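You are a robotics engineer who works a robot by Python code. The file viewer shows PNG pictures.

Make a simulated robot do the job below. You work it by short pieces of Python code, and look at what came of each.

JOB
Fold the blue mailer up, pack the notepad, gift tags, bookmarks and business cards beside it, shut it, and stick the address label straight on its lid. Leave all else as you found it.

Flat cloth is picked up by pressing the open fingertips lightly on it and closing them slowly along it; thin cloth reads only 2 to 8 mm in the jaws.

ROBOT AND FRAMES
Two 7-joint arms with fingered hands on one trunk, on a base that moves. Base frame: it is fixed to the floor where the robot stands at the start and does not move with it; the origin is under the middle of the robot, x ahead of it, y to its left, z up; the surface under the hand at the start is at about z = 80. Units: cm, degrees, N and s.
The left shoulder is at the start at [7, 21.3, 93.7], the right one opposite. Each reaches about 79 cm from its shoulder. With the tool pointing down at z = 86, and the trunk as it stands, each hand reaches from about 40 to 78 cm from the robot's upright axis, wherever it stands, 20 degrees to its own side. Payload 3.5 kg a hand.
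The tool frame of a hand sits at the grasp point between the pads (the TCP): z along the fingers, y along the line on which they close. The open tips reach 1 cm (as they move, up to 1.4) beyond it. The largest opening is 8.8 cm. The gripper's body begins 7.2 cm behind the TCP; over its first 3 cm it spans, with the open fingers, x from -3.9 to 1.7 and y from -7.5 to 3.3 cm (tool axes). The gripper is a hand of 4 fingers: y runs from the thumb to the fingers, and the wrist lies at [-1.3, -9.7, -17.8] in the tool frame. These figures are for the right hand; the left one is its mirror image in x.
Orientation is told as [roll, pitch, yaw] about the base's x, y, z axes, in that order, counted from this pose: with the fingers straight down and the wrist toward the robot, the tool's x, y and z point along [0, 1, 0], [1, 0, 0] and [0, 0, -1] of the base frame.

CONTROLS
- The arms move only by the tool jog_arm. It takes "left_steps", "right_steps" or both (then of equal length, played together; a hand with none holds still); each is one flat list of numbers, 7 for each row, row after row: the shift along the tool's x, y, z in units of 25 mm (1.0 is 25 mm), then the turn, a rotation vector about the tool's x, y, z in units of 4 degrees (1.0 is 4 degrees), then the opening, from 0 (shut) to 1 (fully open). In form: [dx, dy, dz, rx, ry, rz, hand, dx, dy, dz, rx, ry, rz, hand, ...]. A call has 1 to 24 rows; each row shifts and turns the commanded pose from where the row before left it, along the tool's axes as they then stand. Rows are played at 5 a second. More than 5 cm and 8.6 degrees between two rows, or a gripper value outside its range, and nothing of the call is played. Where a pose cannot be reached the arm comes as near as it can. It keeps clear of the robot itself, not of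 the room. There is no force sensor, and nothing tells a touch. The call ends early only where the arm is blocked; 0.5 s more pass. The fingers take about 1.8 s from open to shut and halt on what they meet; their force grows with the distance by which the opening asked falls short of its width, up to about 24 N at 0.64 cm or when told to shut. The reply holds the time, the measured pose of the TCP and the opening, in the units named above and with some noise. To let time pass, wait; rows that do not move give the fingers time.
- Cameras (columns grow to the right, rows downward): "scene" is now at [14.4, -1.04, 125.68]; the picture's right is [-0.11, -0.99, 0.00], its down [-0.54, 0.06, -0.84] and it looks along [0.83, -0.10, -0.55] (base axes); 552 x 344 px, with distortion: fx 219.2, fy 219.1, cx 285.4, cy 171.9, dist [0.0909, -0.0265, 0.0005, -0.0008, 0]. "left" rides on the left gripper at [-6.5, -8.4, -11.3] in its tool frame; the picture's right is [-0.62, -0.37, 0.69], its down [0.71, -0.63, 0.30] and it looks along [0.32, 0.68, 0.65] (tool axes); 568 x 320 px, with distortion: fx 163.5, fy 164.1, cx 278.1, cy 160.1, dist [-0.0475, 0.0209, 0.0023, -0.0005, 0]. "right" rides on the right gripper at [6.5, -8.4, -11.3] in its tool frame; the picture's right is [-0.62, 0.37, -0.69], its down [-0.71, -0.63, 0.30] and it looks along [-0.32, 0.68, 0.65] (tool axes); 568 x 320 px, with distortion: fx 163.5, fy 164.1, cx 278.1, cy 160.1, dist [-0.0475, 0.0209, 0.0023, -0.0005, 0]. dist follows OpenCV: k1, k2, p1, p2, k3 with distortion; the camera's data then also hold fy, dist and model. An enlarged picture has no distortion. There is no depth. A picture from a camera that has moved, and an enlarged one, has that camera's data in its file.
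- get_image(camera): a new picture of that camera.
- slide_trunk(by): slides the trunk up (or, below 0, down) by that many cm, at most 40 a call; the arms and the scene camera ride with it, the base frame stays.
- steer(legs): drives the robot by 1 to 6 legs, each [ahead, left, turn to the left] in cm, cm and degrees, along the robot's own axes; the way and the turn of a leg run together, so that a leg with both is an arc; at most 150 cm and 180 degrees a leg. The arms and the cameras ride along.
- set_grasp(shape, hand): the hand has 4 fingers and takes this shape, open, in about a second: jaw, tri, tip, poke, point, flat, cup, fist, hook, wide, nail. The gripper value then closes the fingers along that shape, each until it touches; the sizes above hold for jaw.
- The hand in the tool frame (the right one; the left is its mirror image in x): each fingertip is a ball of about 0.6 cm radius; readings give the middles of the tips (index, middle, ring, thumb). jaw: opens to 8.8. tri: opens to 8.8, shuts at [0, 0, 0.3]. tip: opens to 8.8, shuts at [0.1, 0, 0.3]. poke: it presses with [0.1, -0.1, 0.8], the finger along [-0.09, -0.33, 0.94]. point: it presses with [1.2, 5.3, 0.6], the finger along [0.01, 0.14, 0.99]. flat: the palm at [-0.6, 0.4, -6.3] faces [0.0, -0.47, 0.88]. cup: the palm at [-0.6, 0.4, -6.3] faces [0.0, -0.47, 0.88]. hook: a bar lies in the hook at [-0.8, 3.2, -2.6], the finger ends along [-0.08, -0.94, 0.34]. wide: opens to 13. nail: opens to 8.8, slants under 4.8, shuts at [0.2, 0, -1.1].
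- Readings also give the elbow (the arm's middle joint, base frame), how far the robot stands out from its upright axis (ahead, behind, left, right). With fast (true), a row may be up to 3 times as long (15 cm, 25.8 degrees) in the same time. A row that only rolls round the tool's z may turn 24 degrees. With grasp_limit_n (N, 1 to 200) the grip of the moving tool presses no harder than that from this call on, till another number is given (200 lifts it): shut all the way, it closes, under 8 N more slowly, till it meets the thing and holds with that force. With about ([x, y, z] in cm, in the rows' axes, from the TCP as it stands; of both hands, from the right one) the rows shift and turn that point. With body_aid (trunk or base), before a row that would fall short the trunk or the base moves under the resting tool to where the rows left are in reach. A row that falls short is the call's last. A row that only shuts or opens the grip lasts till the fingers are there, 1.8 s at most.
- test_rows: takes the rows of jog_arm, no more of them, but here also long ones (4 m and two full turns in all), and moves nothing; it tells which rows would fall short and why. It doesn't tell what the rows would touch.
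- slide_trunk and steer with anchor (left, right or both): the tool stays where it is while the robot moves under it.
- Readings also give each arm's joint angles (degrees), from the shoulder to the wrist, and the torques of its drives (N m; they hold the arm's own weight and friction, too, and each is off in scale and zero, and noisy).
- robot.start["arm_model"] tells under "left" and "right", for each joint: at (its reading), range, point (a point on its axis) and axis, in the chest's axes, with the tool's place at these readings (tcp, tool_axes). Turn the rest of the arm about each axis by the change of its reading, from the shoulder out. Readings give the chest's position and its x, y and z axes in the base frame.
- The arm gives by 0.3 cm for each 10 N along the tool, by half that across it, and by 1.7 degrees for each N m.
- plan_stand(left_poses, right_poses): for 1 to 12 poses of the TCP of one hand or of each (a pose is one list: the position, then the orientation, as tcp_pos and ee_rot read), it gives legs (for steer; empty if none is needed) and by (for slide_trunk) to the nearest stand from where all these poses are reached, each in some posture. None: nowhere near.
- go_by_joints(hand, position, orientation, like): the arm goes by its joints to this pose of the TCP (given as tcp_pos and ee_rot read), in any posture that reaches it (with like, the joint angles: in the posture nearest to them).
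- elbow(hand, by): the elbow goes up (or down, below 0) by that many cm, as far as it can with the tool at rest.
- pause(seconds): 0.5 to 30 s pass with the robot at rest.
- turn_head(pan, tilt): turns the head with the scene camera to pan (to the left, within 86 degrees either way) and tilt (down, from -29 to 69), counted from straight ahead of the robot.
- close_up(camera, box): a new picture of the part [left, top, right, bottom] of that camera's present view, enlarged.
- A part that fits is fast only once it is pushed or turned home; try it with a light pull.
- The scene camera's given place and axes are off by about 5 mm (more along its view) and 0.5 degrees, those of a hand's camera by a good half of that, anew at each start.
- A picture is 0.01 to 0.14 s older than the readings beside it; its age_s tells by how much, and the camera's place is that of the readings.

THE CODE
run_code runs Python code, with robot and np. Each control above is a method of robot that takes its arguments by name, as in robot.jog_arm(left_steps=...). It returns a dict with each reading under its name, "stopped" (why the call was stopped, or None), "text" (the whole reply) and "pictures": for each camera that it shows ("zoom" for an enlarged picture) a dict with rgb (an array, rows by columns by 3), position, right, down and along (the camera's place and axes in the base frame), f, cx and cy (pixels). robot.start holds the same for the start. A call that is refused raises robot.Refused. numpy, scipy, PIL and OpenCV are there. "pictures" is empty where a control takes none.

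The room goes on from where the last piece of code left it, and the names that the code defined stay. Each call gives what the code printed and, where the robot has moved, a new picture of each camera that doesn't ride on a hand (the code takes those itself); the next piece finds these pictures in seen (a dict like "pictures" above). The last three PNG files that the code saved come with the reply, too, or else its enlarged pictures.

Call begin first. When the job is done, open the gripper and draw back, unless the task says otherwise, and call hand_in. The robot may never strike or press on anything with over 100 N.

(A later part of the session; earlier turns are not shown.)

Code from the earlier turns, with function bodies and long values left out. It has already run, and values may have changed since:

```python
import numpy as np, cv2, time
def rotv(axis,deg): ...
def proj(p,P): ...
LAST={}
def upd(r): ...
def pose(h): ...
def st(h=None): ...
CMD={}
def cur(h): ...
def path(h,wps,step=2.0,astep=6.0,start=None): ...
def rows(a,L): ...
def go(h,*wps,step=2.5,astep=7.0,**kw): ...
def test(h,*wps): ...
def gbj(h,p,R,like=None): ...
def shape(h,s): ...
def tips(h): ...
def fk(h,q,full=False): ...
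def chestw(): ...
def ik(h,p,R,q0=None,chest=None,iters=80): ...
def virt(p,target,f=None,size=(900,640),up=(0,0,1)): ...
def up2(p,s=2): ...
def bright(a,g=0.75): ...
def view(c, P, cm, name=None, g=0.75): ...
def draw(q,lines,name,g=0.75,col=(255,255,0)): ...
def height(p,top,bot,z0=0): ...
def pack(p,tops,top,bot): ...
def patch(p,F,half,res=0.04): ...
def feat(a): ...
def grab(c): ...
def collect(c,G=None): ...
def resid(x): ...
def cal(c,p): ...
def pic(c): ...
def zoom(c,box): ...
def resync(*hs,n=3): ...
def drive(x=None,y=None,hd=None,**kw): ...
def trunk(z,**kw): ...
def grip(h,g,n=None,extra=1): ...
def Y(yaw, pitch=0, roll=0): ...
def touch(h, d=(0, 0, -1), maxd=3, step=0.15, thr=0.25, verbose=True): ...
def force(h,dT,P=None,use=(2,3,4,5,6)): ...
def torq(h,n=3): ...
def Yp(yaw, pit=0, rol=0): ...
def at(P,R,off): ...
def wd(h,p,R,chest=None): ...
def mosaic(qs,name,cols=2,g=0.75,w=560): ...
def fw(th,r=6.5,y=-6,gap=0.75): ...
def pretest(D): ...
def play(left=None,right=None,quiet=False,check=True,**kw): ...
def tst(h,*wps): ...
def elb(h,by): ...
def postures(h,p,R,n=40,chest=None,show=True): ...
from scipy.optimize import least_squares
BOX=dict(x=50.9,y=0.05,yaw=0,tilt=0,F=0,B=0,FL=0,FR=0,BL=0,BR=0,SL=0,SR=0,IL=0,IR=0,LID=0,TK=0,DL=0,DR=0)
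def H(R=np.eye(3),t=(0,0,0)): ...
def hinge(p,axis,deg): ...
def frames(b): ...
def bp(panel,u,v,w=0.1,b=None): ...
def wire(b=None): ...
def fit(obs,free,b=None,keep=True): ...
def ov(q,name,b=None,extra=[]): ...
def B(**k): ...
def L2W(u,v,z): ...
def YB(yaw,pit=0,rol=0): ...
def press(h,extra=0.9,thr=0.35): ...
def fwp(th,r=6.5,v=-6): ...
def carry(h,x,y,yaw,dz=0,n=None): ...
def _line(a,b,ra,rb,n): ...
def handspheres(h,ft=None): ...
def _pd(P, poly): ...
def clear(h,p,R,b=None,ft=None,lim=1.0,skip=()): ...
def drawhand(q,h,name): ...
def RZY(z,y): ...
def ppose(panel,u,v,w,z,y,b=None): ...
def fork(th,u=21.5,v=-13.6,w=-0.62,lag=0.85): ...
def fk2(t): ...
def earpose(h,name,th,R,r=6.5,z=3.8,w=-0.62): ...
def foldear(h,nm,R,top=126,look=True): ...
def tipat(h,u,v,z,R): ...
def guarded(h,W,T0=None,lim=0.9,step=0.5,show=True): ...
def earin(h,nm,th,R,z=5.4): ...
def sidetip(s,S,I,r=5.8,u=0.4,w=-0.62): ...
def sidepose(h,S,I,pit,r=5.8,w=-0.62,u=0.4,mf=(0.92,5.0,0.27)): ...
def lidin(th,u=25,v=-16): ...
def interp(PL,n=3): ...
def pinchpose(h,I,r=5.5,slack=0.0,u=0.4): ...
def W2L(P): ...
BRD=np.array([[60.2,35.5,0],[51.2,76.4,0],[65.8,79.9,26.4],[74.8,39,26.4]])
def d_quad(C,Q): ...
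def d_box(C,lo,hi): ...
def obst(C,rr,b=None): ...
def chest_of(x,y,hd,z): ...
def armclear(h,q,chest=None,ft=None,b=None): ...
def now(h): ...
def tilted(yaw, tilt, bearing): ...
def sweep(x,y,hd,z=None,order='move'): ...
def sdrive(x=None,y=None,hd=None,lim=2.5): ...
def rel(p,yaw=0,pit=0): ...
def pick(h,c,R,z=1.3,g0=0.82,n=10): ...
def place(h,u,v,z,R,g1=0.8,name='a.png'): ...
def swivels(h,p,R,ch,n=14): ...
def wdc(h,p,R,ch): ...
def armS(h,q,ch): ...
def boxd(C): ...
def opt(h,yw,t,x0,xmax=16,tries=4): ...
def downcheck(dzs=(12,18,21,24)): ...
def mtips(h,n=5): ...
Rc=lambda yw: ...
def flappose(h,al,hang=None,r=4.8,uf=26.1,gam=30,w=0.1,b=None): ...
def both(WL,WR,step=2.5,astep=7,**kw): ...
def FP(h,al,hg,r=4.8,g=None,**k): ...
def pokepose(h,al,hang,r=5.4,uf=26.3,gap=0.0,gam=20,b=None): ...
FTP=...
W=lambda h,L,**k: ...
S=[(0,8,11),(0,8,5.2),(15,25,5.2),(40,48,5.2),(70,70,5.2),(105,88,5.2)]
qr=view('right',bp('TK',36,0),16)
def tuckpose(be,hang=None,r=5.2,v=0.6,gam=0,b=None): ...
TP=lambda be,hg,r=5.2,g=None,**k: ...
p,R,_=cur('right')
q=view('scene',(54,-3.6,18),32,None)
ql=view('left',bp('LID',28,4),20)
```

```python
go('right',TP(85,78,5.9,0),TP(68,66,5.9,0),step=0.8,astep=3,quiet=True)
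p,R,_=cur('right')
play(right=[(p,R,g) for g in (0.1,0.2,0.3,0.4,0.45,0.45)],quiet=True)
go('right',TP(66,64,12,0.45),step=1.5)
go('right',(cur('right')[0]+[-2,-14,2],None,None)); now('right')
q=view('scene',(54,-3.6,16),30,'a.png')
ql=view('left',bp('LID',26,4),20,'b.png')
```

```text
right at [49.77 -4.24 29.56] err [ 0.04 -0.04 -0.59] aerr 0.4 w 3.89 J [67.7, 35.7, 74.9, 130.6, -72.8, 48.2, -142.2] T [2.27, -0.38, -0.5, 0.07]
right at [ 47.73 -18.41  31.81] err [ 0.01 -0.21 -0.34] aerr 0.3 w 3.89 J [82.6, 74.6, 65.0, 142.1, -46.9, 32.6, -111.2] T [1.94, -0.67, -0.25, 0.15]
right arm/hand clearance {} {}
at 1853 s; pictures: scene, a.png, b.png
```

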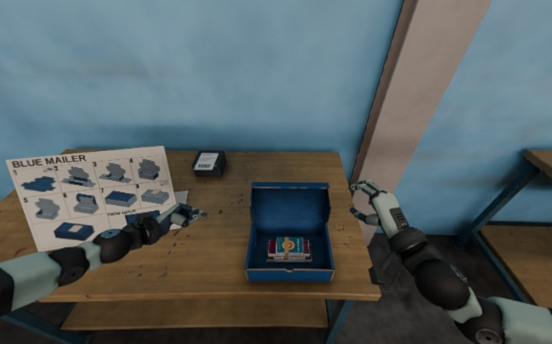

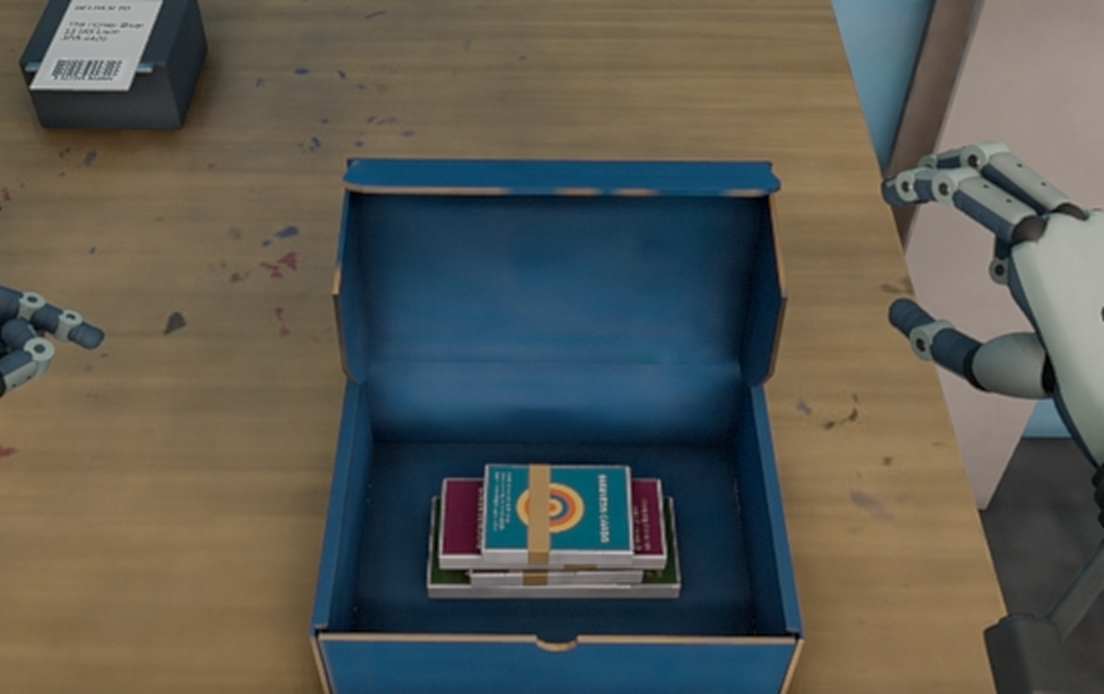

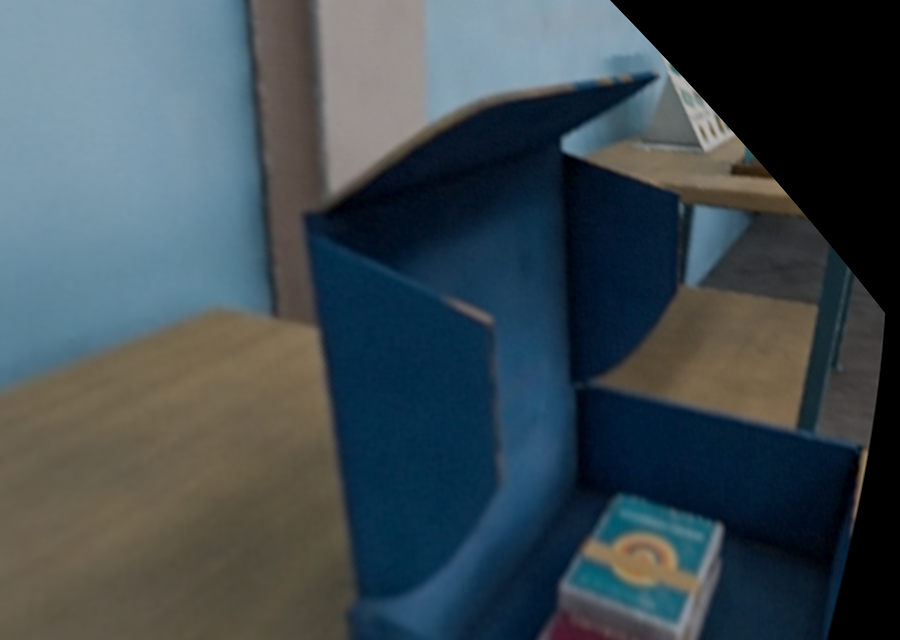

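```python
BOX.update(TK=60)
obs=[(q,'DL',29,18.45,(335,293)),(q,'DR',29,-18.45,(786,297)),(ql,'DL',29,18.45,(492,322)),(ql,'DR',29,-18.45,(678,194)),
(q,'LID',32.2,11.5,(347,160)),(q,'LID',32.2,-11.5,(772,164)),(ql,'LID',32.2,11.5,(304,214)),(q,'SL',-8.2,20.4,(312,632)),(q,'SR',-8.2,-20.4,(802,638)),(q,'TK',39.3,0,(562,192)),(ql,'TK',39.0,-10.3,(657,75)),(ql,'TK',39.3,9.0,(505,98))]
fit(obs,['x','y','yaw','LID','DL','DR','TK'])
ov(q,'a.png'); ov(ql,'b.png'); st()
```

```text
{'x': 50.47, 'y': -3.98, 'yaw': 1.25, 'LID': -7.2, 'DL': 87.14, 'DR': 89.68, 'TK': 62.99} res [4.8 2.1 5.4 8.  0.6 2.  1.  3.3 4.8 2.  4.4 4.2]
left [52.24 20.69 18.49] [-68.1   8.1  16.1] poke w 0.0 J [109.9, 71.1, 35.7, 106.2, -13.1, -5.5, -12.6] elb [17. 45. 41.]
right [ 47.73 -18.41  31.81] [ 28.5 -56.1   0.6] tri w 3.89 J [82.6, 74.6, 65.0, 142.1, -46.9, 32.6, -111.2] elb [ 18. -53.  37.]
t 1853.3 base [-0.65 -4.09  0.8 ] chest [-0.5 -4.  39.8] stopped None
at 1853 s; pictures: a.png, b.png
```

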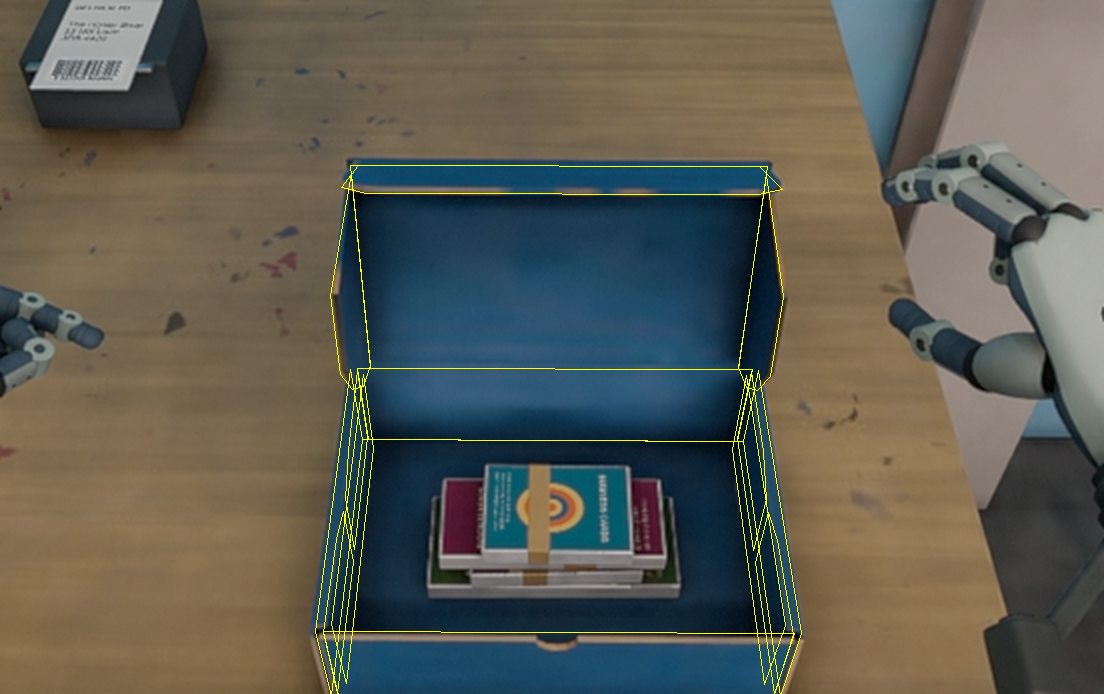

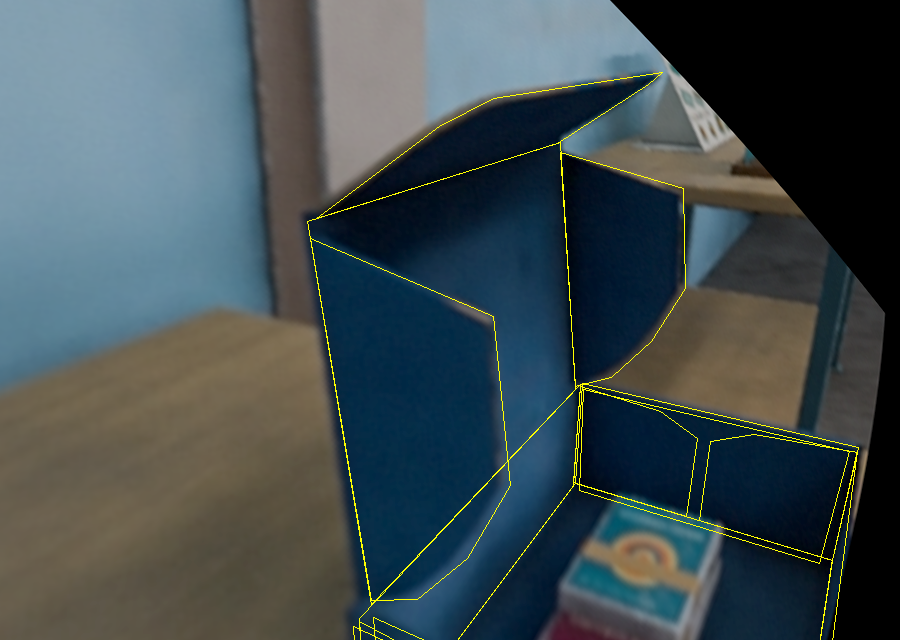

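```python
LL=15.95
def closepose(lam,be,r,g=0.85,gap=0.25,v=3.0,pit=None,b=None,pmin=0):
    b=dict(b or BOX); b.update(LID=lam,TK=be)
    f=frames(b); n=-f['LID'][:3,2]; o=bp('LID',20,0,0.1,b); el=f['LID'][:3,0]
    th=bp('TK',31.9+r,v,0.1-0.73,b)+el*(LL-15.8); hw=(1.1+8.9*g)/2
    def F(pt):
        R=Yp(b['yaw'],pt); p=th-R@[0,-hw,0.25]; return p,R,(p+R@[0,hw,0.3]-o)@n-0.73
    if pit is None:
        pit=pmin
        while F(pit)[2]<gap and pit<50: pit+=0.25
    p,R,gp=F(pit); return p,R,pit,gp
SCH=[(-7,63,6.0),(5,66,5.9),(20,70,5.7),(35,77,5.5),(45,86,5.3),(51,98,5.1),(55,109,5.0),(62,109,5.0),(68,108,5.0)]
FT85=np.array([[0.5,4.33,0.3],[-0.9,4.33,0.3],[-2.3,4.33,0.05],[0,-4.33,0.25]])
ch=chest_of(8,-4,-15,35)
for s in SCH:
    p,R,pit,gp=closepose(*s); print(s,p.round(1),pit,round(gp,2),round(wdc('right',p,R,ch),1),clear('right',p,R,B(LID=s[0],TK=s[1]),ft=FT85,lim=0.8))
def stoppose(u=8.25+0.62,v=4,z=2.2,yaw=-112,pit=25):
    R=YB(yaw,pit); return L2W(u,v,z)-R@FTP['left'][0],R
for kw in (dict(),dict(yaw=-105),dict(yaw=-100,pit=40),dict(yaw=-100,pit=45,v=6)):
    p,R=stoppose(**kw); print(kw,p.round(1),round(wdc('left',p,R,ch),1),clear('left',p,R,ft=FTP['left'],lim=2))
    for qq,m,e in postures('left',p,R,n=14,chest=ch,show=False): print('    ',qq.round(0),'m %.0f'%m,e.round(0),armclear('left',qq,ch,ft=FTP['left'])[0])
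```

```text
(-7, 63, 6.0) [60.3 -0.8 28. ] 0 2.86 49.2 {'TK:thumb': 0.1}
(5, 66, 5.9) [56.2 -0.9 26.8] 0 2.8 45.5 {'TK:thumb': 0.1}
(20, 70, 5.7) [51.8 -1.  24. ] 0 2.29 41.3 {'TK:thumb': 0.2}
(35, 77, 5.5) [48.4 -1.  19.9] 0 1.14 38.1 {'TK:thumb': 0.2}
(45, 86, 5.3) [47.2 -1.1 16.7] 1.25 0.26 36.8 {'LID:middle': 0.3, 'LID:ring': 0.4, 'LID:index': 0.3, 'TK:thumb': 0.2}
(51, 98, 5.1) [47.2 -1.  14.8] 6.5 0.26 35.8 {'LID:middle': 0.3, 'LID:ring': 0.4, 'LID:index': 0.3, 'TK:thumb': 0.2}
(55, 109, 5.0) [47.7 -1.  13.4] 8.75 0.26 35.9 {'LID:middle': 0.3, 'LID:ring': 0.4, 'LID:index': 0.3, 'TK:thumb': 0.1}
(62, 109, 5.0) [47.1 -1.1 12.1] 15.75 0.26 34.7 {'LID:middle': 0.3, 'LID:ring': 0.4, 'LID:index': 0.3, 'TK:thumb': 0.1}
(68, 108, 5.0) [46.7 -1.1 10.9] 22.0 0.27 34.2 {'F:thumb': 0.5, 'LID:middle': 0.3, 'LID:ring': 0.5, 'LID:index': 0.3, 'TK:thumb': 0.2}
{} [59.4  0.3  2.4] 50.7 {'base:index': 1.5, 'B:middle': 0.6, 'B:thumb': 0.3, 'B:palm': 0.5, 'B:index': -0.7, 'LID:middle': 0.7, 'LID:thumb': 1.3, 'LID:palm': -0.7, 'LID:index': -0.8, 'DL:thumb': 1.9, 'DL:palm': 1.2, 'table:index': 1.6}
     [  70.   44.   94.   64.   57.  -52. -160.] m 12 [46. 27. 27.] {'table': 10.0, 'box': 5.4}
     [  82.   47.   68.   72.   24.  -58. -137.] m 35 [46. 28. 31.] {'table': 10.0, 'box': 5.5}
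     [ 87.  24.   0.  50. -83. -39. -62.] m 1 [49. 19. 31.] {'table': 10.0, 'box': 4.1}
     [  89.   44.   48.   73.   -4.  -59. -119.] m 53 [47. 27. 33.] {'table': 10.0, 'box': 5.5}
     [ 92.  34.  20.  66. -52. -54. -86.] m 32 [48. 23. 33.] {'table': 10.0, 'box': 5.0}
     [  92.   41.   36.   72.  -23.  -58. -106.] m 57 [47. 26. 34.] {'table': 10.0, 'box': 5.3}
{'yaw': -105} [59.4  0.3  2.4] 49.0 {'base:index': 1.5, 'B:middle': 0.7, 'B:thumb': 0.0, 'B:palm': 0.4, 'B:index': -0.7, 'LID:middle': 0.7, 'LID:thumb': 0.6, 'LID:palm': -0.9, 'LID:wrist': 1.5, 'LID:index': -0.9, 'BL:palm': 2.0, 'DL:thumb': 1.3, 'DL:palm': 0.3, 'DL:wrist': 1.5, 'table:index': 1.6}
     [  67.   51.   95.   75.   44.  -46. -146.] m 26 [44. 30. 27.] {'table': 10.0, 'box': 5.3}
     [  80.   52.   69.   79.   19.  -50. -131.] m 41 [45. 30. 31.] {'table': 10.0, 'box': 5.3}
     [  89.   49.   49.   79.   -4.  -51. -116.] m 56 [46. 29. 33.] {'table': 10.0, 'box': 5.3}
     [ 92.  21. -11.  60. -83. -25. -66.] m 1 [49. 18. 33.] {'table': 10.0, 'box': 4.2}
     [  94.   44.   34.   78.  -23.  -50. -104.] m 61 [47. 28. 34.] {'table': 10.0, 'box': 5.3}
     [ 96.  35.  15.  73. -51. -44. -86.] m 33 [48. 24. 35.] {'table': 10.0, 'box': 5.1}
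{'yaw': -100, 'pit': 40} [59.4  0.4  2.4] 50.4 {'base:index': 1.5, 'B:middle': 1.0, 'B:thumb': 0.0, 'B:palm': -0.1, 'B:index': -0.6, 'LID:middle': 1.1, 'LID:thumb': 0.7, 'LID:palm': -0.7, 'LID:index': -0.9, 'BL:thumb': 0.8, 'BL:palm': 0.4, 'SL:thumb': 1.0, 'SL:palm': 0.4, 'SL:wrist': 2.0, 'IL:thumb': 1.0, 'IL:palm': 0.6, 'DL:thumb': 0.8, 'DL:palm': -0.0, 'table:index': 1.6}
     [  59.   54.   93.   73.   19.  -57. -135.] m 37 [42. 32. 25.] {'board': 11.8, 'table': 5.3, 'box': 6.9}
     [ 78.  34.  17.  52. -83. -37. -65.] m 1 [47. 24. 27.] {'table': 5.3, 'box': 6.9}
     [  75.   50.   55.   72.  -29.  -56. -103.] m 55 [44. 30. 28.] {'table': 5.3, 'box': 6.9}
     [ 79.  43.  35.  64. -59. -50. -83.] m 25 [46. 27. 28.] {'table': 5.3, 'box': 6.9}
     [ 77.  47.  45.  69. -44. -54. -93.] m 40 [45. 29. 28.] {'table': 5.3, 'box': 6.9}
{'yaw': -100, 'pit': 45, 'v': 6} [59.4  2.4  2.4] 51.6 {'base:thumb': 1.8, 'base:index': 1.5, 'B:middle': 1.0, 'B:thumb': 0.0, 'B:palm': -0.3, 'B:index': -0.5, 'LID:middle': 1.2, 'LID:thumb': 1.9, 'LID:palm': -0.5, 'LID:index': -0.7, 'BL:thumb': 0.4, 'BL:palm': -0.1, 'SL:thumb': 0.4, 'SL:palm': 0.0, 'IL:thumb': 0.9, 'IL:palm': 0.3, 'IL:index': 1.9, 'DL:palm': -0.1, 'DL:index': 1.2, 'table:thumb': 1.6, 'table:index': 1.6}
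     [ 65.  39.  42.  43. -83. -54. -61.] m 1 [45. 26. 23.] {'board': 10.1, 'table': 3.6, 'box': 9.0}
     [  57.   55.   90.   70.    8.  -65. -130.] m 42 [42. 32. 25.] {'board': 9.4, 'table': 3.6, 'box': 9.2}
     [ 68.  46.  51.  57. -61. -60. -80.] m 23 [44. 29. 25.] {'board': 9.8, 'table': 3.6, 'box': 9.2}
     [ 67.  51.  61.  65. -40. -63. -96.] m 44 [43. 31. 26.] {'board': 9.6, 'table': 3.6, 'box': 9.2}
at 1853 s; pictures: none, as the robot has not moved
```

```python
def stoppose(u=8.25+0.62,v=4,z=2.2,yaw=-100,pit=30,tilt=22):
    R=rotv(rotv([0,0,1],BOX['yaw'])@[0,1,0],tilt)@YB(yaw,pit); return L2W(u,v,z)-R@FTP['left'][0],R
for chh in ((8,-4,-15,35),(10,-4,-20,34)):
  ch=chest_of(*chh); print(chh,[round(wdc('right',*closepose(*s)[:2],ch),1) for s in SCH])
  for kw in (dict(),dict(yaw=-90,tilt=28),dict(yaw=-95,pit=35,tilt=25)):
    p,R=stoppose(**kw); print(kw,p.round(1),R[:,2].round(2),round(wdc('left',p,R,ch),1),clear('left',p,R,ft=FTP['left'],lim=1.6))
    for qq,m,e in postures('left',p,R,n=10,chest=ch,show=False)[::2]: print('    ',qq.round(0),'m %.0f'%m,e.round(0),armclear('left',qq,ch,ft=FTP['left'])[0])
```

```text
(8, -4, -15, 35) [np.float64(49.2), np.float64(45.5), np.float64(41.3), np.float64(38.1), np.float64(36.8), np.float64(35.8), np.float64(35.9), np.float64(34.7), np.float64(34.2)]
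{} [59.5  0.4  2.3] [-0.39 -0.5  -0.77] 53.0 {'base:index': 1.5, 'B:thumb': 1.0, 'B:index': -0.1, 'LID:index': 1.5, 'table:index': 1.6}
     [ 67.  32.  42.  34. -78. -64. -36.] m 6 [46. 22. 23.] {'table': 6.0, 'box': 6.6}
     [  73.   46.   68.   64.    2.  -66. -101.] m 49 [45. 28. 28.] {'table': 6.1, 'box': 7.7}
{'yaw': -90, 'tilt': 28} [59.5  0.4  2.3] [-0.4  -0.51 -0.76] 51.2 {'base:index': 1.5, 'B:thumb': 0.2, 'B:index': -0.1, 'table:index': 1.6}
     [ 80.  29.   9.  46. -83. -34. -31.] m 1 [48. 22. 28.] {'table': 6.6, 'box': 6.6}
     [ 79.  49.  56.  71. -15. -56. -81.] m 59 [45. 29. 29.] {'table': 6.6, 'box': 7.2}
{'yaw': -95, 'pit': 35, 'tilt': 25} [59.5  0.4  2.3] [-0.38 -0.58 -0.72] 52.3 {'base:index': 1.5, 'B:thumb': 0.4, 'B:index': -0.1, 'table:index': 1.6}
     [ 68.  33.  34.  37. -82. -51. -32.] m 2 [46. 23. 23.] {'table': 4.8, 'box': 7.1}
     [ 74.  43.  48.  59. -47. -59. -63.] m 37 [46. 27. 27.] {'table': 4.8, 'box': 7.6}
(10, -4, -20, 34) [np.float64(49.4), np.float64(45.7), np.float64(41.5), np.float64(38.2), np.float64(36.7), np.float64(35.7), np.float64(35.7), np.float64(34.4), np.float64(33.8)]
{} [59.5  0.4  2.3] [-0.39 -0.5  -0.77] 49.5 {'base:index': 1.5, 'B:thumb': 1.0, 'B:index': -0.1, 'LID:index': 1.5, 'table:index': 1.6}
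     [  72.   59.   73.   78.    9.  -60. -107.] m 55 [47. 31. 28.] {'table': 6.0, 'box': 7.9}
     [ 81.  57.  53.  77. -15. -60. -91.] m 55 [48. 30. 29.] {'table': 6.0, 'box': 7.9}
{'yaw': -90, 'tilt': 28} [59.5  0.4  2.3] [-0.4  -0.51 -0.76] 47.6 {'base:index': 1.5, 'B:thumb': 0.2, 'B:index': -0.1, 'table:index': 1.6}
     [ 70.  63.  76.  84.   9. -51. -98.] m 60 [46. 32. 28.] {'table': 6.6, 'box': 7.2}
     [ 91.  33.  -5.  67. -83. -27. -43.] m 1 [52. 21. 32.] {'table': 6.6, 'box': 6.4}
     [ 92.  49.  22.  79. -48. -45. -64.] m 36 [50. 27. 32.] {'table': 6.6, 'box': 7.2}
{'yaw': -95, 'pit': 35, 'tilt': 25} [59.5  0.4  2.3] [-0.38 -0.58 -0.72] 48.8 {'base:index': 1.5, 'B:thumb': 0.4, 'B:index': -0.1, 'table:index': 1.6}
     [ 69.  62.  70.  80.  -6. -57. -94.] m 58 [46. 32. 27.] {'board': 11.2, 'table': 4.8, 'box': 7.6}
     [ 83.  39.  10.  61. -83. -36. -45.] m 1 [51. 23. 28.] {'table': 4.8, 'box': 7.6}
at 1853 s; pictures: none, as the robot has not moved
```

```python
resync()
go('right',((46,-26,33),Yp(20,25),None)); st('right')
shape('right','jaw'); grip('right',0.85,extra=2)
go('left',((42,42,20),Yp(-40,30),None))
sdrive(hd=-20)
sdrive(x=10,y=-4)
trunk(36)
upd(robot.turn_head(pan=20,tilt=45))
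st(); now('left'); now('right')
```

```text
right at [ 45.8  -25.81  32.82] err [-0.2   0.19 -0.18] aerr 0.3 w 3.91 J [122.0, 81.1, 83.7, 139.1, 55.0, 18.0, -51.8] T [-2.92, -0.74, 0.16, 0.03]
right [ 45.8  -25.81  32.82] [ -0.2 -25.   19.9] tri w 3.91 J [122.0, 81.1, 83.7, 139.1, 55.0, 18.0, -51.8] elb [ 14. -54.  43.]
t 1857.2 base [-0.65 -4.09  0.8 ] chest [-0.5 -4.  39.8] stopped None
right w 7.58
left at [42.08 41.87 20.13] err [ 0.08 -0.13  0.13] aerr 0.4 w 0.0 J [123.9, 103.1, 55.6, 91.5, 38.1, -41.2, -123.8] T [-0.11, -0.92, -0.33, 0.07]
sweep {}
base [ -0.99  -4.1  -19.6 ] None
sweep {'left:board': 11.1}
base [ 10.02  -3.79 -19.4 ] None
left [66.27 23.94 16.38] [  0.1 -30.1 -61.1] poke w 0.0 J [124.5, 103.1, 54.9, 91.4, 38.2, -41.1, -123.9] elb [31. 42. 32.]
right [ 45.94 -40.84  29.21] [ -0.1 -25.   -0.5] jaw w 7.45 J [120.8, 81.1, 84.6, 139.1, 54.9, 18.1, -52.1] elb [  6. -56.  40.]
t 1873.6 base [ 10.02  -3.79 -19.4 ] chest [10.2 -3.7 36.2] stopped None
left arm/hand clearance {'board': 9.0} {}
right arm/hand clearance {} {}
at 1874 s; pictures: scene
```

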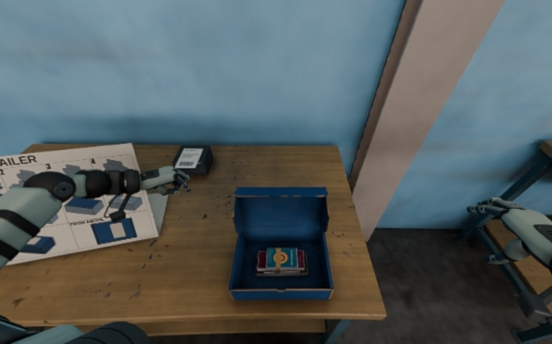

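```python
ps,Rs=stoppose()
go('left',((67,18,12),Rs,None)); now('left')
go('left',(ps+[5,5,2.5],Rs,None)); now('left')
print(clear('left',*pose('left'),lim=4))
go('left',(ps+[1.5,0,0],Rs,None),step=1.2); now('left'); print(clear('left',*pose('left'),lim=3))
ql=view('left',L2W(8.3,5,4),12,None); ov(ql,'b.png')
q=view('scene',(53,-3.6,14),30,None); ov(q,'a.png')
```

```text
left at [67.15 18.14 12.05] err [0.15 0.14 0.05] aerr 0.4 w 0.0 J [81.9, 59.5, 61.8, 42.0, 2.9, -98.8, -101.5] T [-2.64, -0.4, -0.28, 0.0]
left arm/hand clearance {'board': -0.8, 'label': 11.9} {'board': -0.4}
left at [64.41  5.38  4.79] err [-0.09  0.01 -0.04] aerr 0.4 w 0.0 J [74.0, 55.4, 67.0, 60.6, 0.4, -74.6, -101.4] T [-1.23, -0.82, -0.32, -0.04]
left arm/hand clearance {'board': 8.7, 'label': 11.5, 'table': 8.5} {'table': 4.1, 'box': 4.8}
{}
left at [60.97  0.41  2.38] err [-0.02  0.04  0.05] aerr 0.3 w 0.0 J [71.7, 54.4, 66.7, 70.6, -1.8, -63.2, -101.5] T [-1.06, -0.92, -0.49, 0.07]
left arm/hand clearance {'table': 6.1, 'box': 8.6} {'table': 1.7, 'box': 1.4}
{'base:index': 2.3, 'B:thumb': 2.5, 'B:index': 1.4, 'LID:index': 2.8, 'table:thumb': 2.7, 'table:index': 1.7}
at 1879 s; pictures: scene, b.png, a.png
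```

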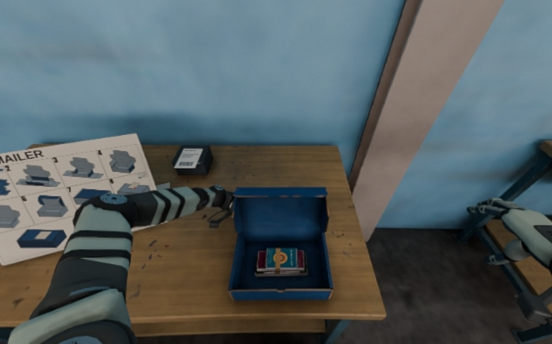

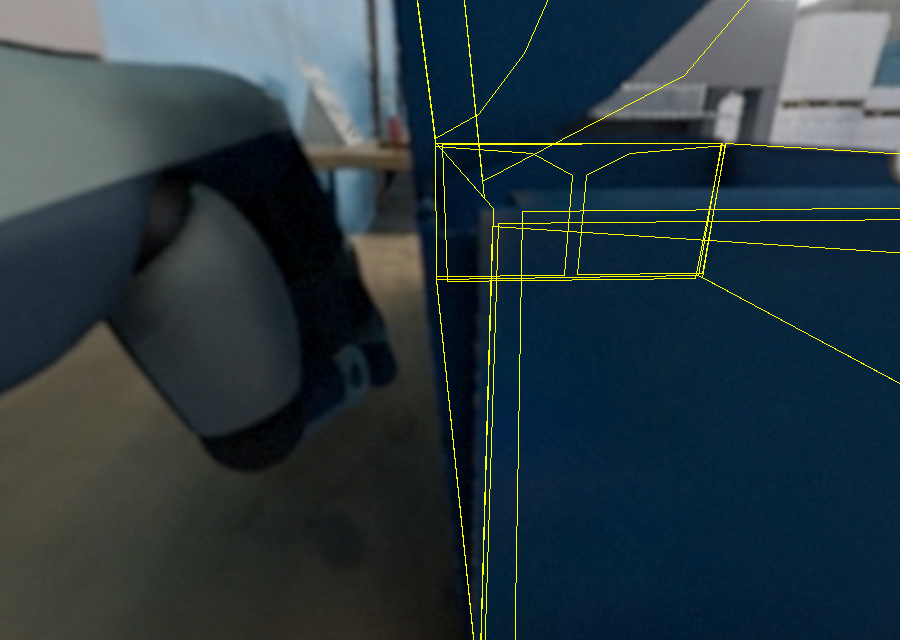

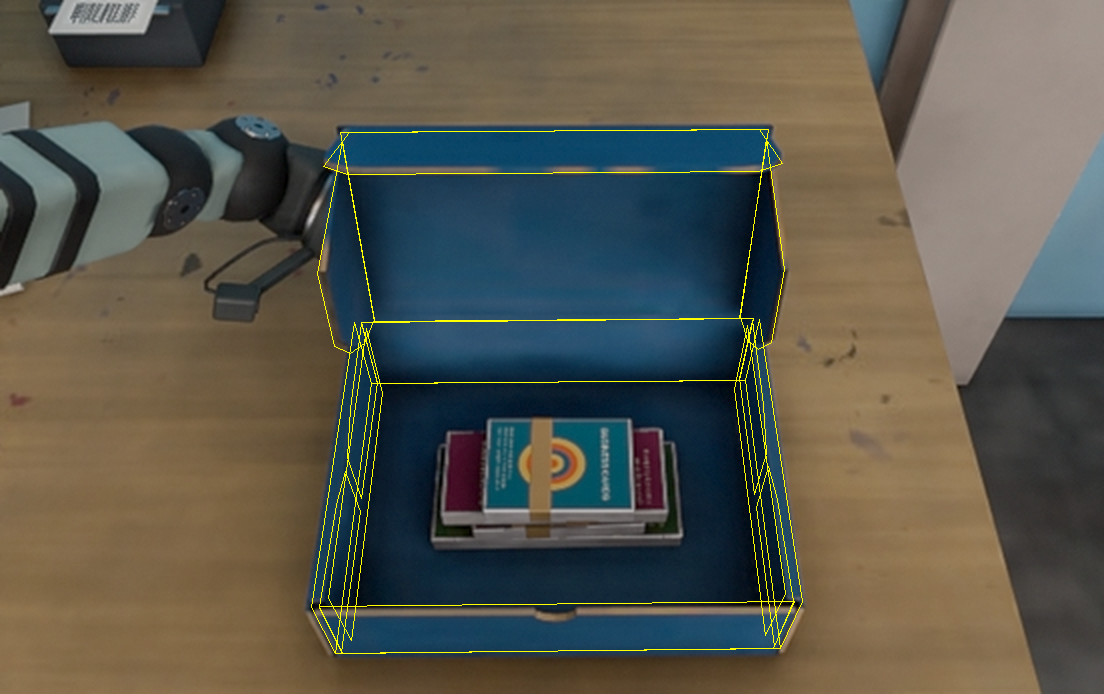

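```python
upd(robot.turn_head(pan=62,tilt=40))
qb=pic('scene'); Q=up2(qb,2); draw(Q,[np.r_[BRD,BRD[:1]]],'a.png')
qz=view('scene',(66,58,12),34,None); draw(qz,[np.r_[BRD,BRD[:1]]],'b.png')
```

```text
at 1880 s; pictures: scene, a.png, b.png
```

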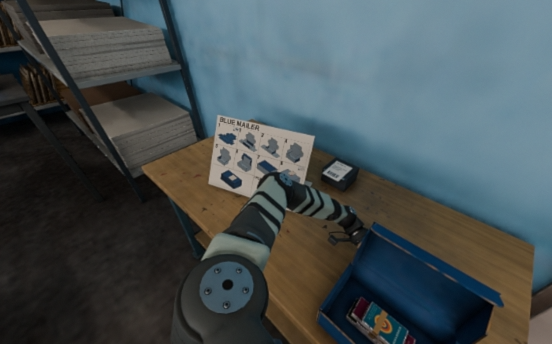

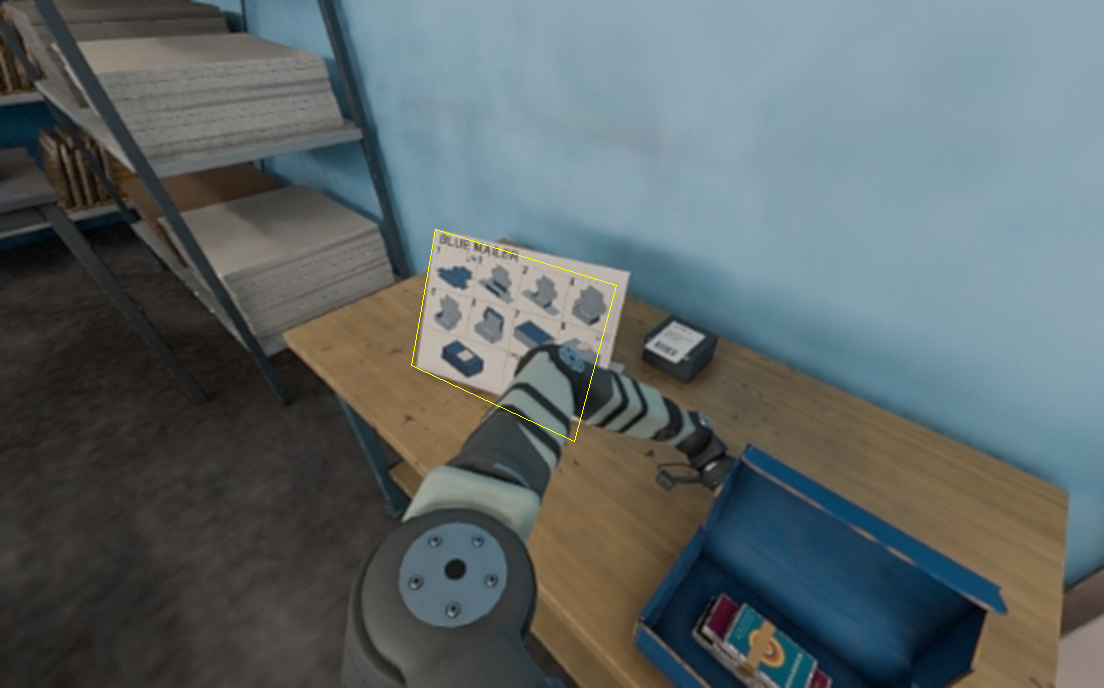

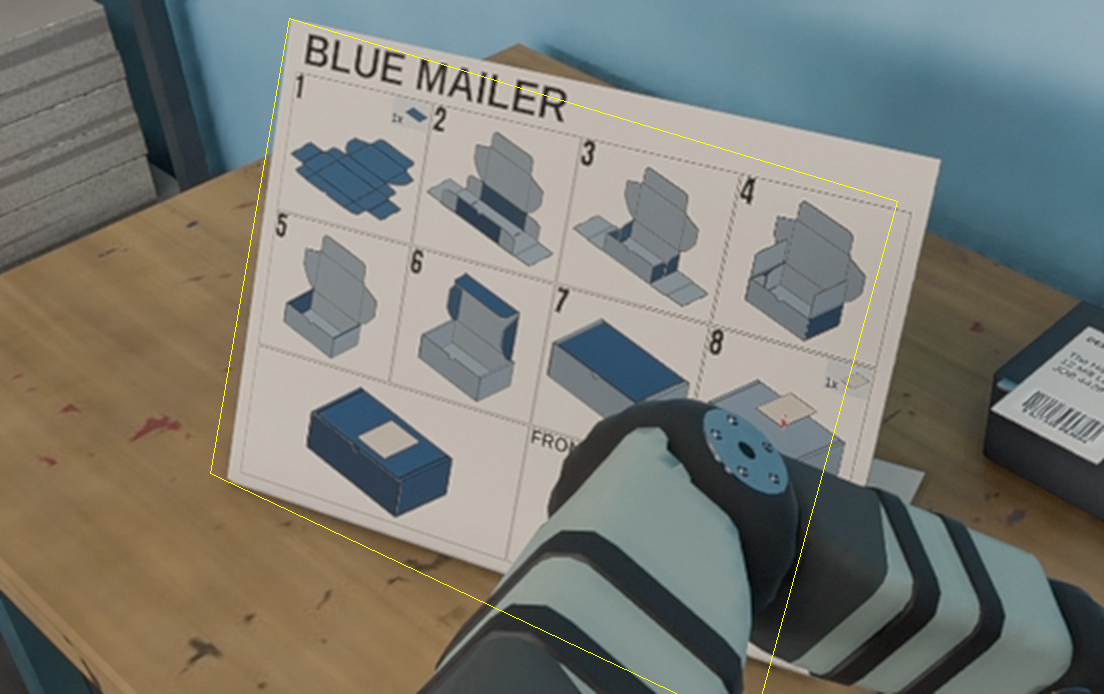

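```python
BRD0=BRD.copy()
def brd(x):
    c=BRD0[:2].mean(0); return (BRD0-c)@rotv([0,0,1],x[2]).T+c+[x[0],x[1],0]
def fitbrd(obs):
    s=least_squares(lambda x:np.concatenate([proj(q_,brd(x)[i])[0]-px for q_,i,px in obs]),[0,0,0]); print(s.x.round(2),s.fun.round(1)); return s.x
xb=fitbrd([(qz,1,(228,481)),(qz,2,(292,19)),(qz,3,(942,159))])
BRD=brd(xb); print(BRD.round(1),'centre shift',(BRD.mean(0)-BRD0.mean(0)).round(1))
```

```text
[ 2.92 -1.34  6.89] [ 6.   2.3  0.1  1.  -5.   0.2]
[[65.5 34.8  0. ]
 [51.7 74.4  0. ]
 [65.8 79.6 26.4]
 [79.6 40.1 26.4]] centre shift [ 2.7 -0.5  0. ]
at 1880 s; pictures: none, as the robot has not moved
```

```python
def pathclear(h,L,ft=None,ch=None,skip=('box',)):
    q=np.array(LAST[h+'_joint angles'],float); m={}
    for p,R,g in L[::max(1,len(L)//10)]+[L[-1]]:
        q,e,_=ik(h,p,R,q,ch,iters=30)
        for tag,d in zip(('arm','hand'),armclear(h,q,ch,ft)):
            for k,v in d.items():
                if k in skip and tag=='hand': continue
                if v<6: m[tag+':'+k]=min(m.get(tag+':'+k,99),v)
    return m
def sgo(h,*wps,lim=2.0,ok=(),**kw):
    m=pathclear(h,path(h,wps,2.5,7)); print('path',m)
    bad={k:v for k,v in m.items() if v<lim and k not in ok}
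    if bad: raise RuntimeError('NOT MOVED, too close: %s'%bad)
    return go(h,*wps,**kw)
upd(robot.turn_head(pan=20,tilt=48))
go('left',(ps+[0.35,0,0],Rs,None),step=0.5)
p0,R0_,_,_=closepose(*SCH[0])
sgo('right',((48,-25,34),Yp(5,10),0.85),(p0+[-3,-3,6],R0_,0.85),(p0+[0,0,1.5],R0_,0.85))
print(tst('right',*[closepose(*s)[:2] for s in SCH]))
q=view('scene',(53,-3.6,18),28,None); ov(q,'a.png')
qr=view('right',bp('TK',35,0),16); draw(qr,wire()+[[t] for t in tips('right')],'b.png')
```

```text
left at [59.71  0.36  2.31] err [-0.13 -0.01 -0.02] aerr 0.3 w 0.0 J [71.6, 56.7, 68.5, 75.1, 2.0, -60.8, -104.5] T [-0.61, -0.91, -0.42, 0.01]
path {}
Traceback (most recent call last):
  File "code181", line 18, in <module>
    sgo('right',((48,-25,34),Yp(5,10),0.85),(p0+[-3,-3,6],R0_,0.85),(p0+[0,0,1.5],R0_,0.85))
    ~~~^^^^^^^^^^^^^^^^^^^^^^^^^^^^^^^^^^^^^^^^^^^^^^^^^^^^^^^^^^^^^^^^^^^^^^^^^^^^^^^^^^^^^
  File "code181", line 14, in sgo
    return go(h,*wps,**kw)
RuntimeError: NOT MOVED: right hand would fall short: row 19 (row 19: the arm would meet the robot's body; short by 1.0 cm and 0.0 degrees; the last pose is in reach with the trunk moved by 10.0 cm; with body_aid the robot looks for a place from which the rows are in reach) (of 20)
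at 1883 s; pictures: scene
```

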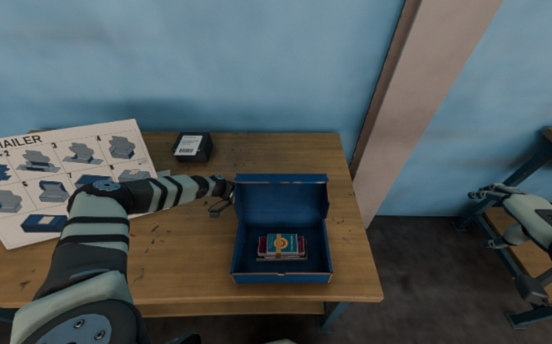

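```python
print(bp('TK',39.3,0))
for dy in (0,10,18):
  for v in (3,1):
    p0,R0_,_,_=closepose(*SCH[0],v=v); Rz=rotv([0,0,1],dy)
    W1=[((50,-28,30.5),Yp(10,10),0.85),(p0+[0,-10,2.7],Rz@R0_,0.85),(p0+[0,0,2.2],Rz@R0_,0.85)]
    print(dy,v,tst('right',*W1)[1][:110],'|',tst('right',*(W1+[closepose(*s,v=v)[:2] for s in SCH]))[1][:110])
```

```text
[54.53 -3.89 27.84]
0 3 right hand would fall short: row 20 (row 20: the arm would meet the robot's body; short by 1.7 cm and 0.0 degr | right hand would fall short: row 14, 22, 23, 24 (row 14: the arm would meet the robot's body; short by 1.6 cm 
0 1 every row is in reach (of 19) | right hand would fall short: row 23, 24 (row 23: the arm would meet the robot's body; short by 1.9 cm and 7.0 
10 3 every row is in reach (of 20) | right hand would fall short: row 15, 22, 23, 24 (row 15: the arm would meet the robot's body; short by 0.8 cm 
10 1 every row is in reach (of 19) | right hand would fall short: row 23, 24 (row 23: the arm would meet the robot's body; short by 1.9 cm and 7.0 
18 3 every row is in reach (of 20) | right hand would fall short: row 23, 24 (row 23: the arm would meet the robot's body; short by 1.3 cm and 2.0 
18 1 every row is in reach (of 19) | right hand would fall short: row 24 (row 24: the arm would meet the robot's body; short by 2.7 cm and 14.0 deg
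at 1883 s; pictures: scene
```

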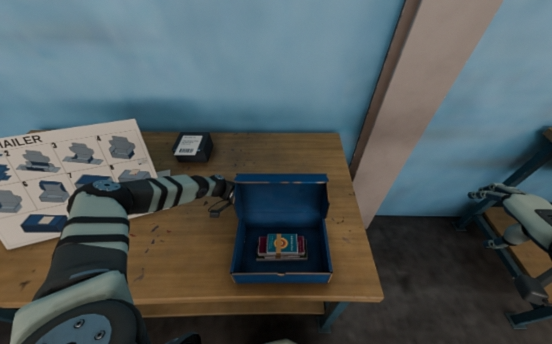

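```python
go('left',(ps+[1.5,0,0.3],Rs,None),step=0.6,quiet=True)
trunk(33,anchor='left'); now('left')
drive(x=5,y=-2,hd=-17,anchor='left'); now('left'); resync('left'); st('left')
def closepose(lam,be,r,g=0.92,gap=0.25,v=2.0,pit=None,b=None,pmin=0,dy=20):
    b=dict(b or BOX); b.update(LID=lam,TK=be)
    f=frames(b); n=-f['LID'][:3,2]; o=bp('LID',20,0,0.1,b); el=f['LID'][:3,0]
    th=bp('TK',31.9+r,v,0.1-0.73,b)+el*(LL-15.8); hw=(1.1+8.9*g)/2
    def F(pt):
        R=Yp(b['yaw']+dy,pt); p=th-R@[0,-hw,0.25]
        return p,R,min((p+R@t-o)@n for t in ([0.5,hw,0.3],[-0.9,hw,0.3],[-2.3,hw,0]))-0.73
    if pit is None:
        pit=pmin
        while F(pit)[2]<gap and pit<50: pit+=0.25
    p,R,gp=F(pit); return p,R,pit,gp
for dy in (0,12,20):
    p0,R0_,_,_=closepose(*SCH[0],dy=dy)
    W1=[((48,-28,30.5),Yp(10,10),0.92),(p0+[0,-10,2.7],R0_,0.92),(p0+[0,0,2.2],R0_,0.92)]
    print(dy,tst('right',*(W1+[closepose(*s,dy=dy)[:2] for s in SCH]))[1][:150])
```

```text
left arm/hand clearance {'table': 6.4, 'box': 8.5} {'table': 2.0, 'box': 1.3}
base [  4.72  -2.19 -16.8 ] None
left arm/hand clearance {'table': 6.5, 'box': 8.1} {'table': 2.1, 'box': 1.4}
left [60.92  0.38  2.63] [-25.5 -31.3 -85.4] poke w 0.0 J [74.6, 43.1, 70.7, 55.1, 3.6, -70.7, -98.7] elb [45. 27. 26.]
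t 1892.0 base [  4.72  -2.19 -16.8 ] chest [ 5.4 -2.1 33.3] stopped None
0 every row is in reach (of 24)
12 every row is in reach (of 24)
20 every row is in reach (of 24)
at 1892 s; pictures: scene
```

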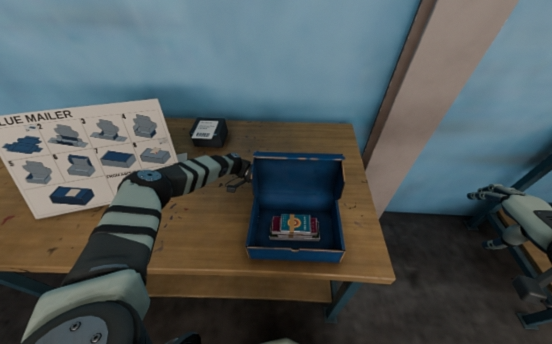

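```python
go('left',(ps+[0.3,0,0],Rs,None),step=0.5)
DY=12
CP=lambda lam,be,r,**k: closepose(lam,be,r,dy=DY,**k)[:2]+(k.get('g',0.92),)
p0,R0_,_=CP(*SCH[0])
sgo('right',((48,-28,30.7),Yp(10,10),0.92),(p0+[0,-10,2.7],R0_,0.92),(p0+[0,0,2.2],R0_,0.92),(p0+[0,0,0.8],R0_,0.92))
print(LAST['right_fingertips'])
q=view('scene',(53,-3.6,18),28,None); ov(q,'a.png')
qr=view('right',bp('TK',35,0),16); draw(qr,wire()+[[t] for t in tips('right')],'b.png')
```

```text
left at [59.75  0.49  2.24] err [-0.05  0.12 -0.09] aerr 0.4 w 0.0 J [74.7, 45.3, 70.2, 59.8, 3.3, -68.0, -99.1] T [-1.05, -0.9, -0.33, 0.01]
path {}
right at [60.49 -0.48 29.01] err [-0.03  0.31  0.17] aerr 0.1 w 8.13 J [125.5, -16.5, 79.4, 55.6, 64.5, -13.1, -39.3] T [-4.5, -0.38, 0.21, 0.06]
[[0.5, 4.62, 0.26], [-0.89, 4.57, 0.37], [-2.32, 4.63, 0.06], [0.01, -4.68, 0.24]]
at 1897 s; pictures: scene, a.png, b.png
```

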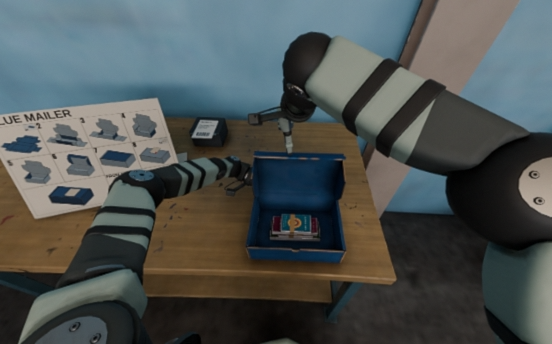

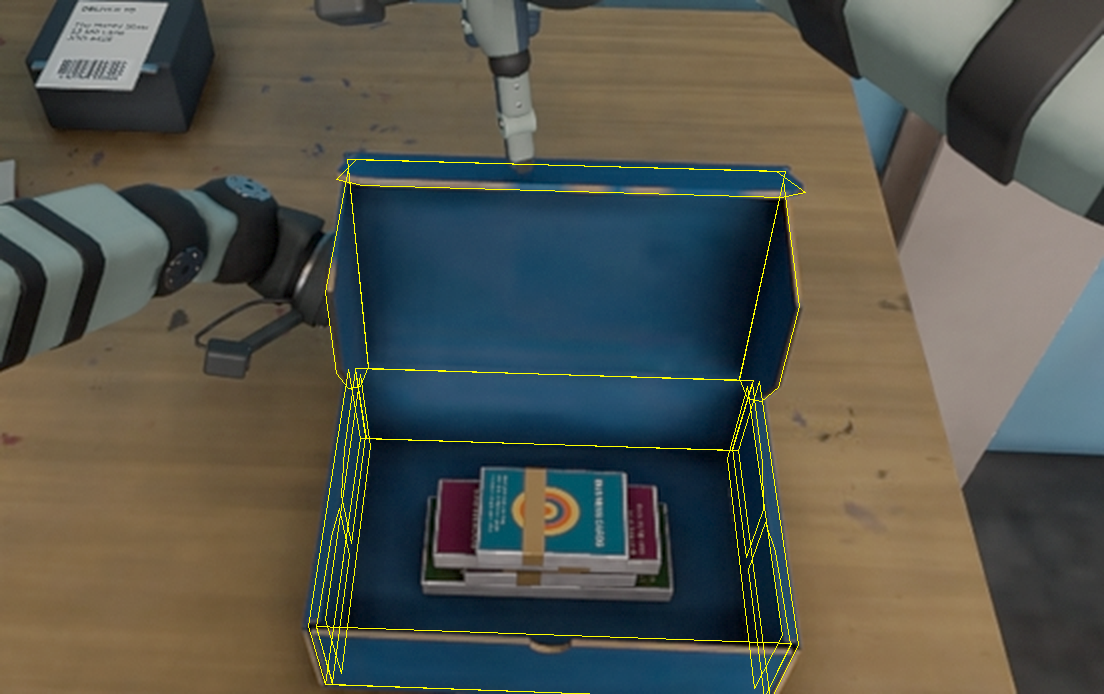

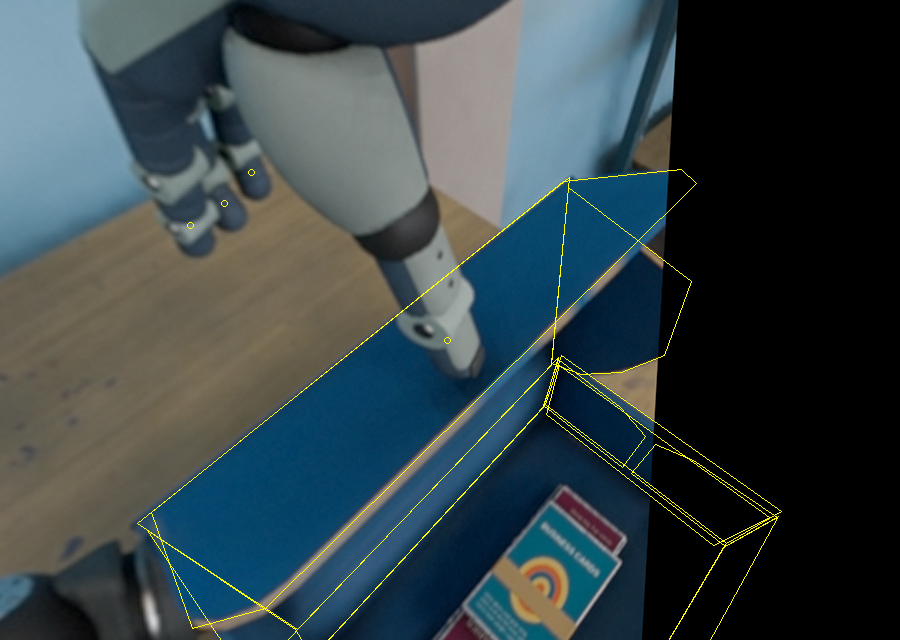

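```python
def runsch(S,n=4,**kw):
    S=np.array(S,float); L=[]
    for a,b in zip(S[:-1],S[1:]):
        for t in np.linspace(0,1,n+1)[1:]: L.append(CP(*(a+(b-a)*t),**kw))
    return go('right',*L,step=0.7,astep=3)
go('right',CP(*SCH[0]),step=0.4,quiet=True)
runsch([SCH[0],SCH[1],SCH[2],(26,72,5.6)])
b=B(LID=26,TK=72)
q=view('scene',(52,-3.6,13),24,None); ov(q,'a.png',b)
qr=view('right',bp('TK',35,0,b=b),16); ov(qr,'b.png',b)
ql=view('left',L2W(5,11,9),7); ov(ql,'c.png',b)
```

```text
right at [50.31 -0.87 22.54] err [-0.2   0.14  0.01] aerr 0.2 w 7.51 J [121.8, -4.3, 86.2, 96.2, 68.9, 4.8, -15.6] T [-3.45, -0.25, 0.13, 0.07]
at 1903 s; pictures: scene, a.png, b.png, c.png
```

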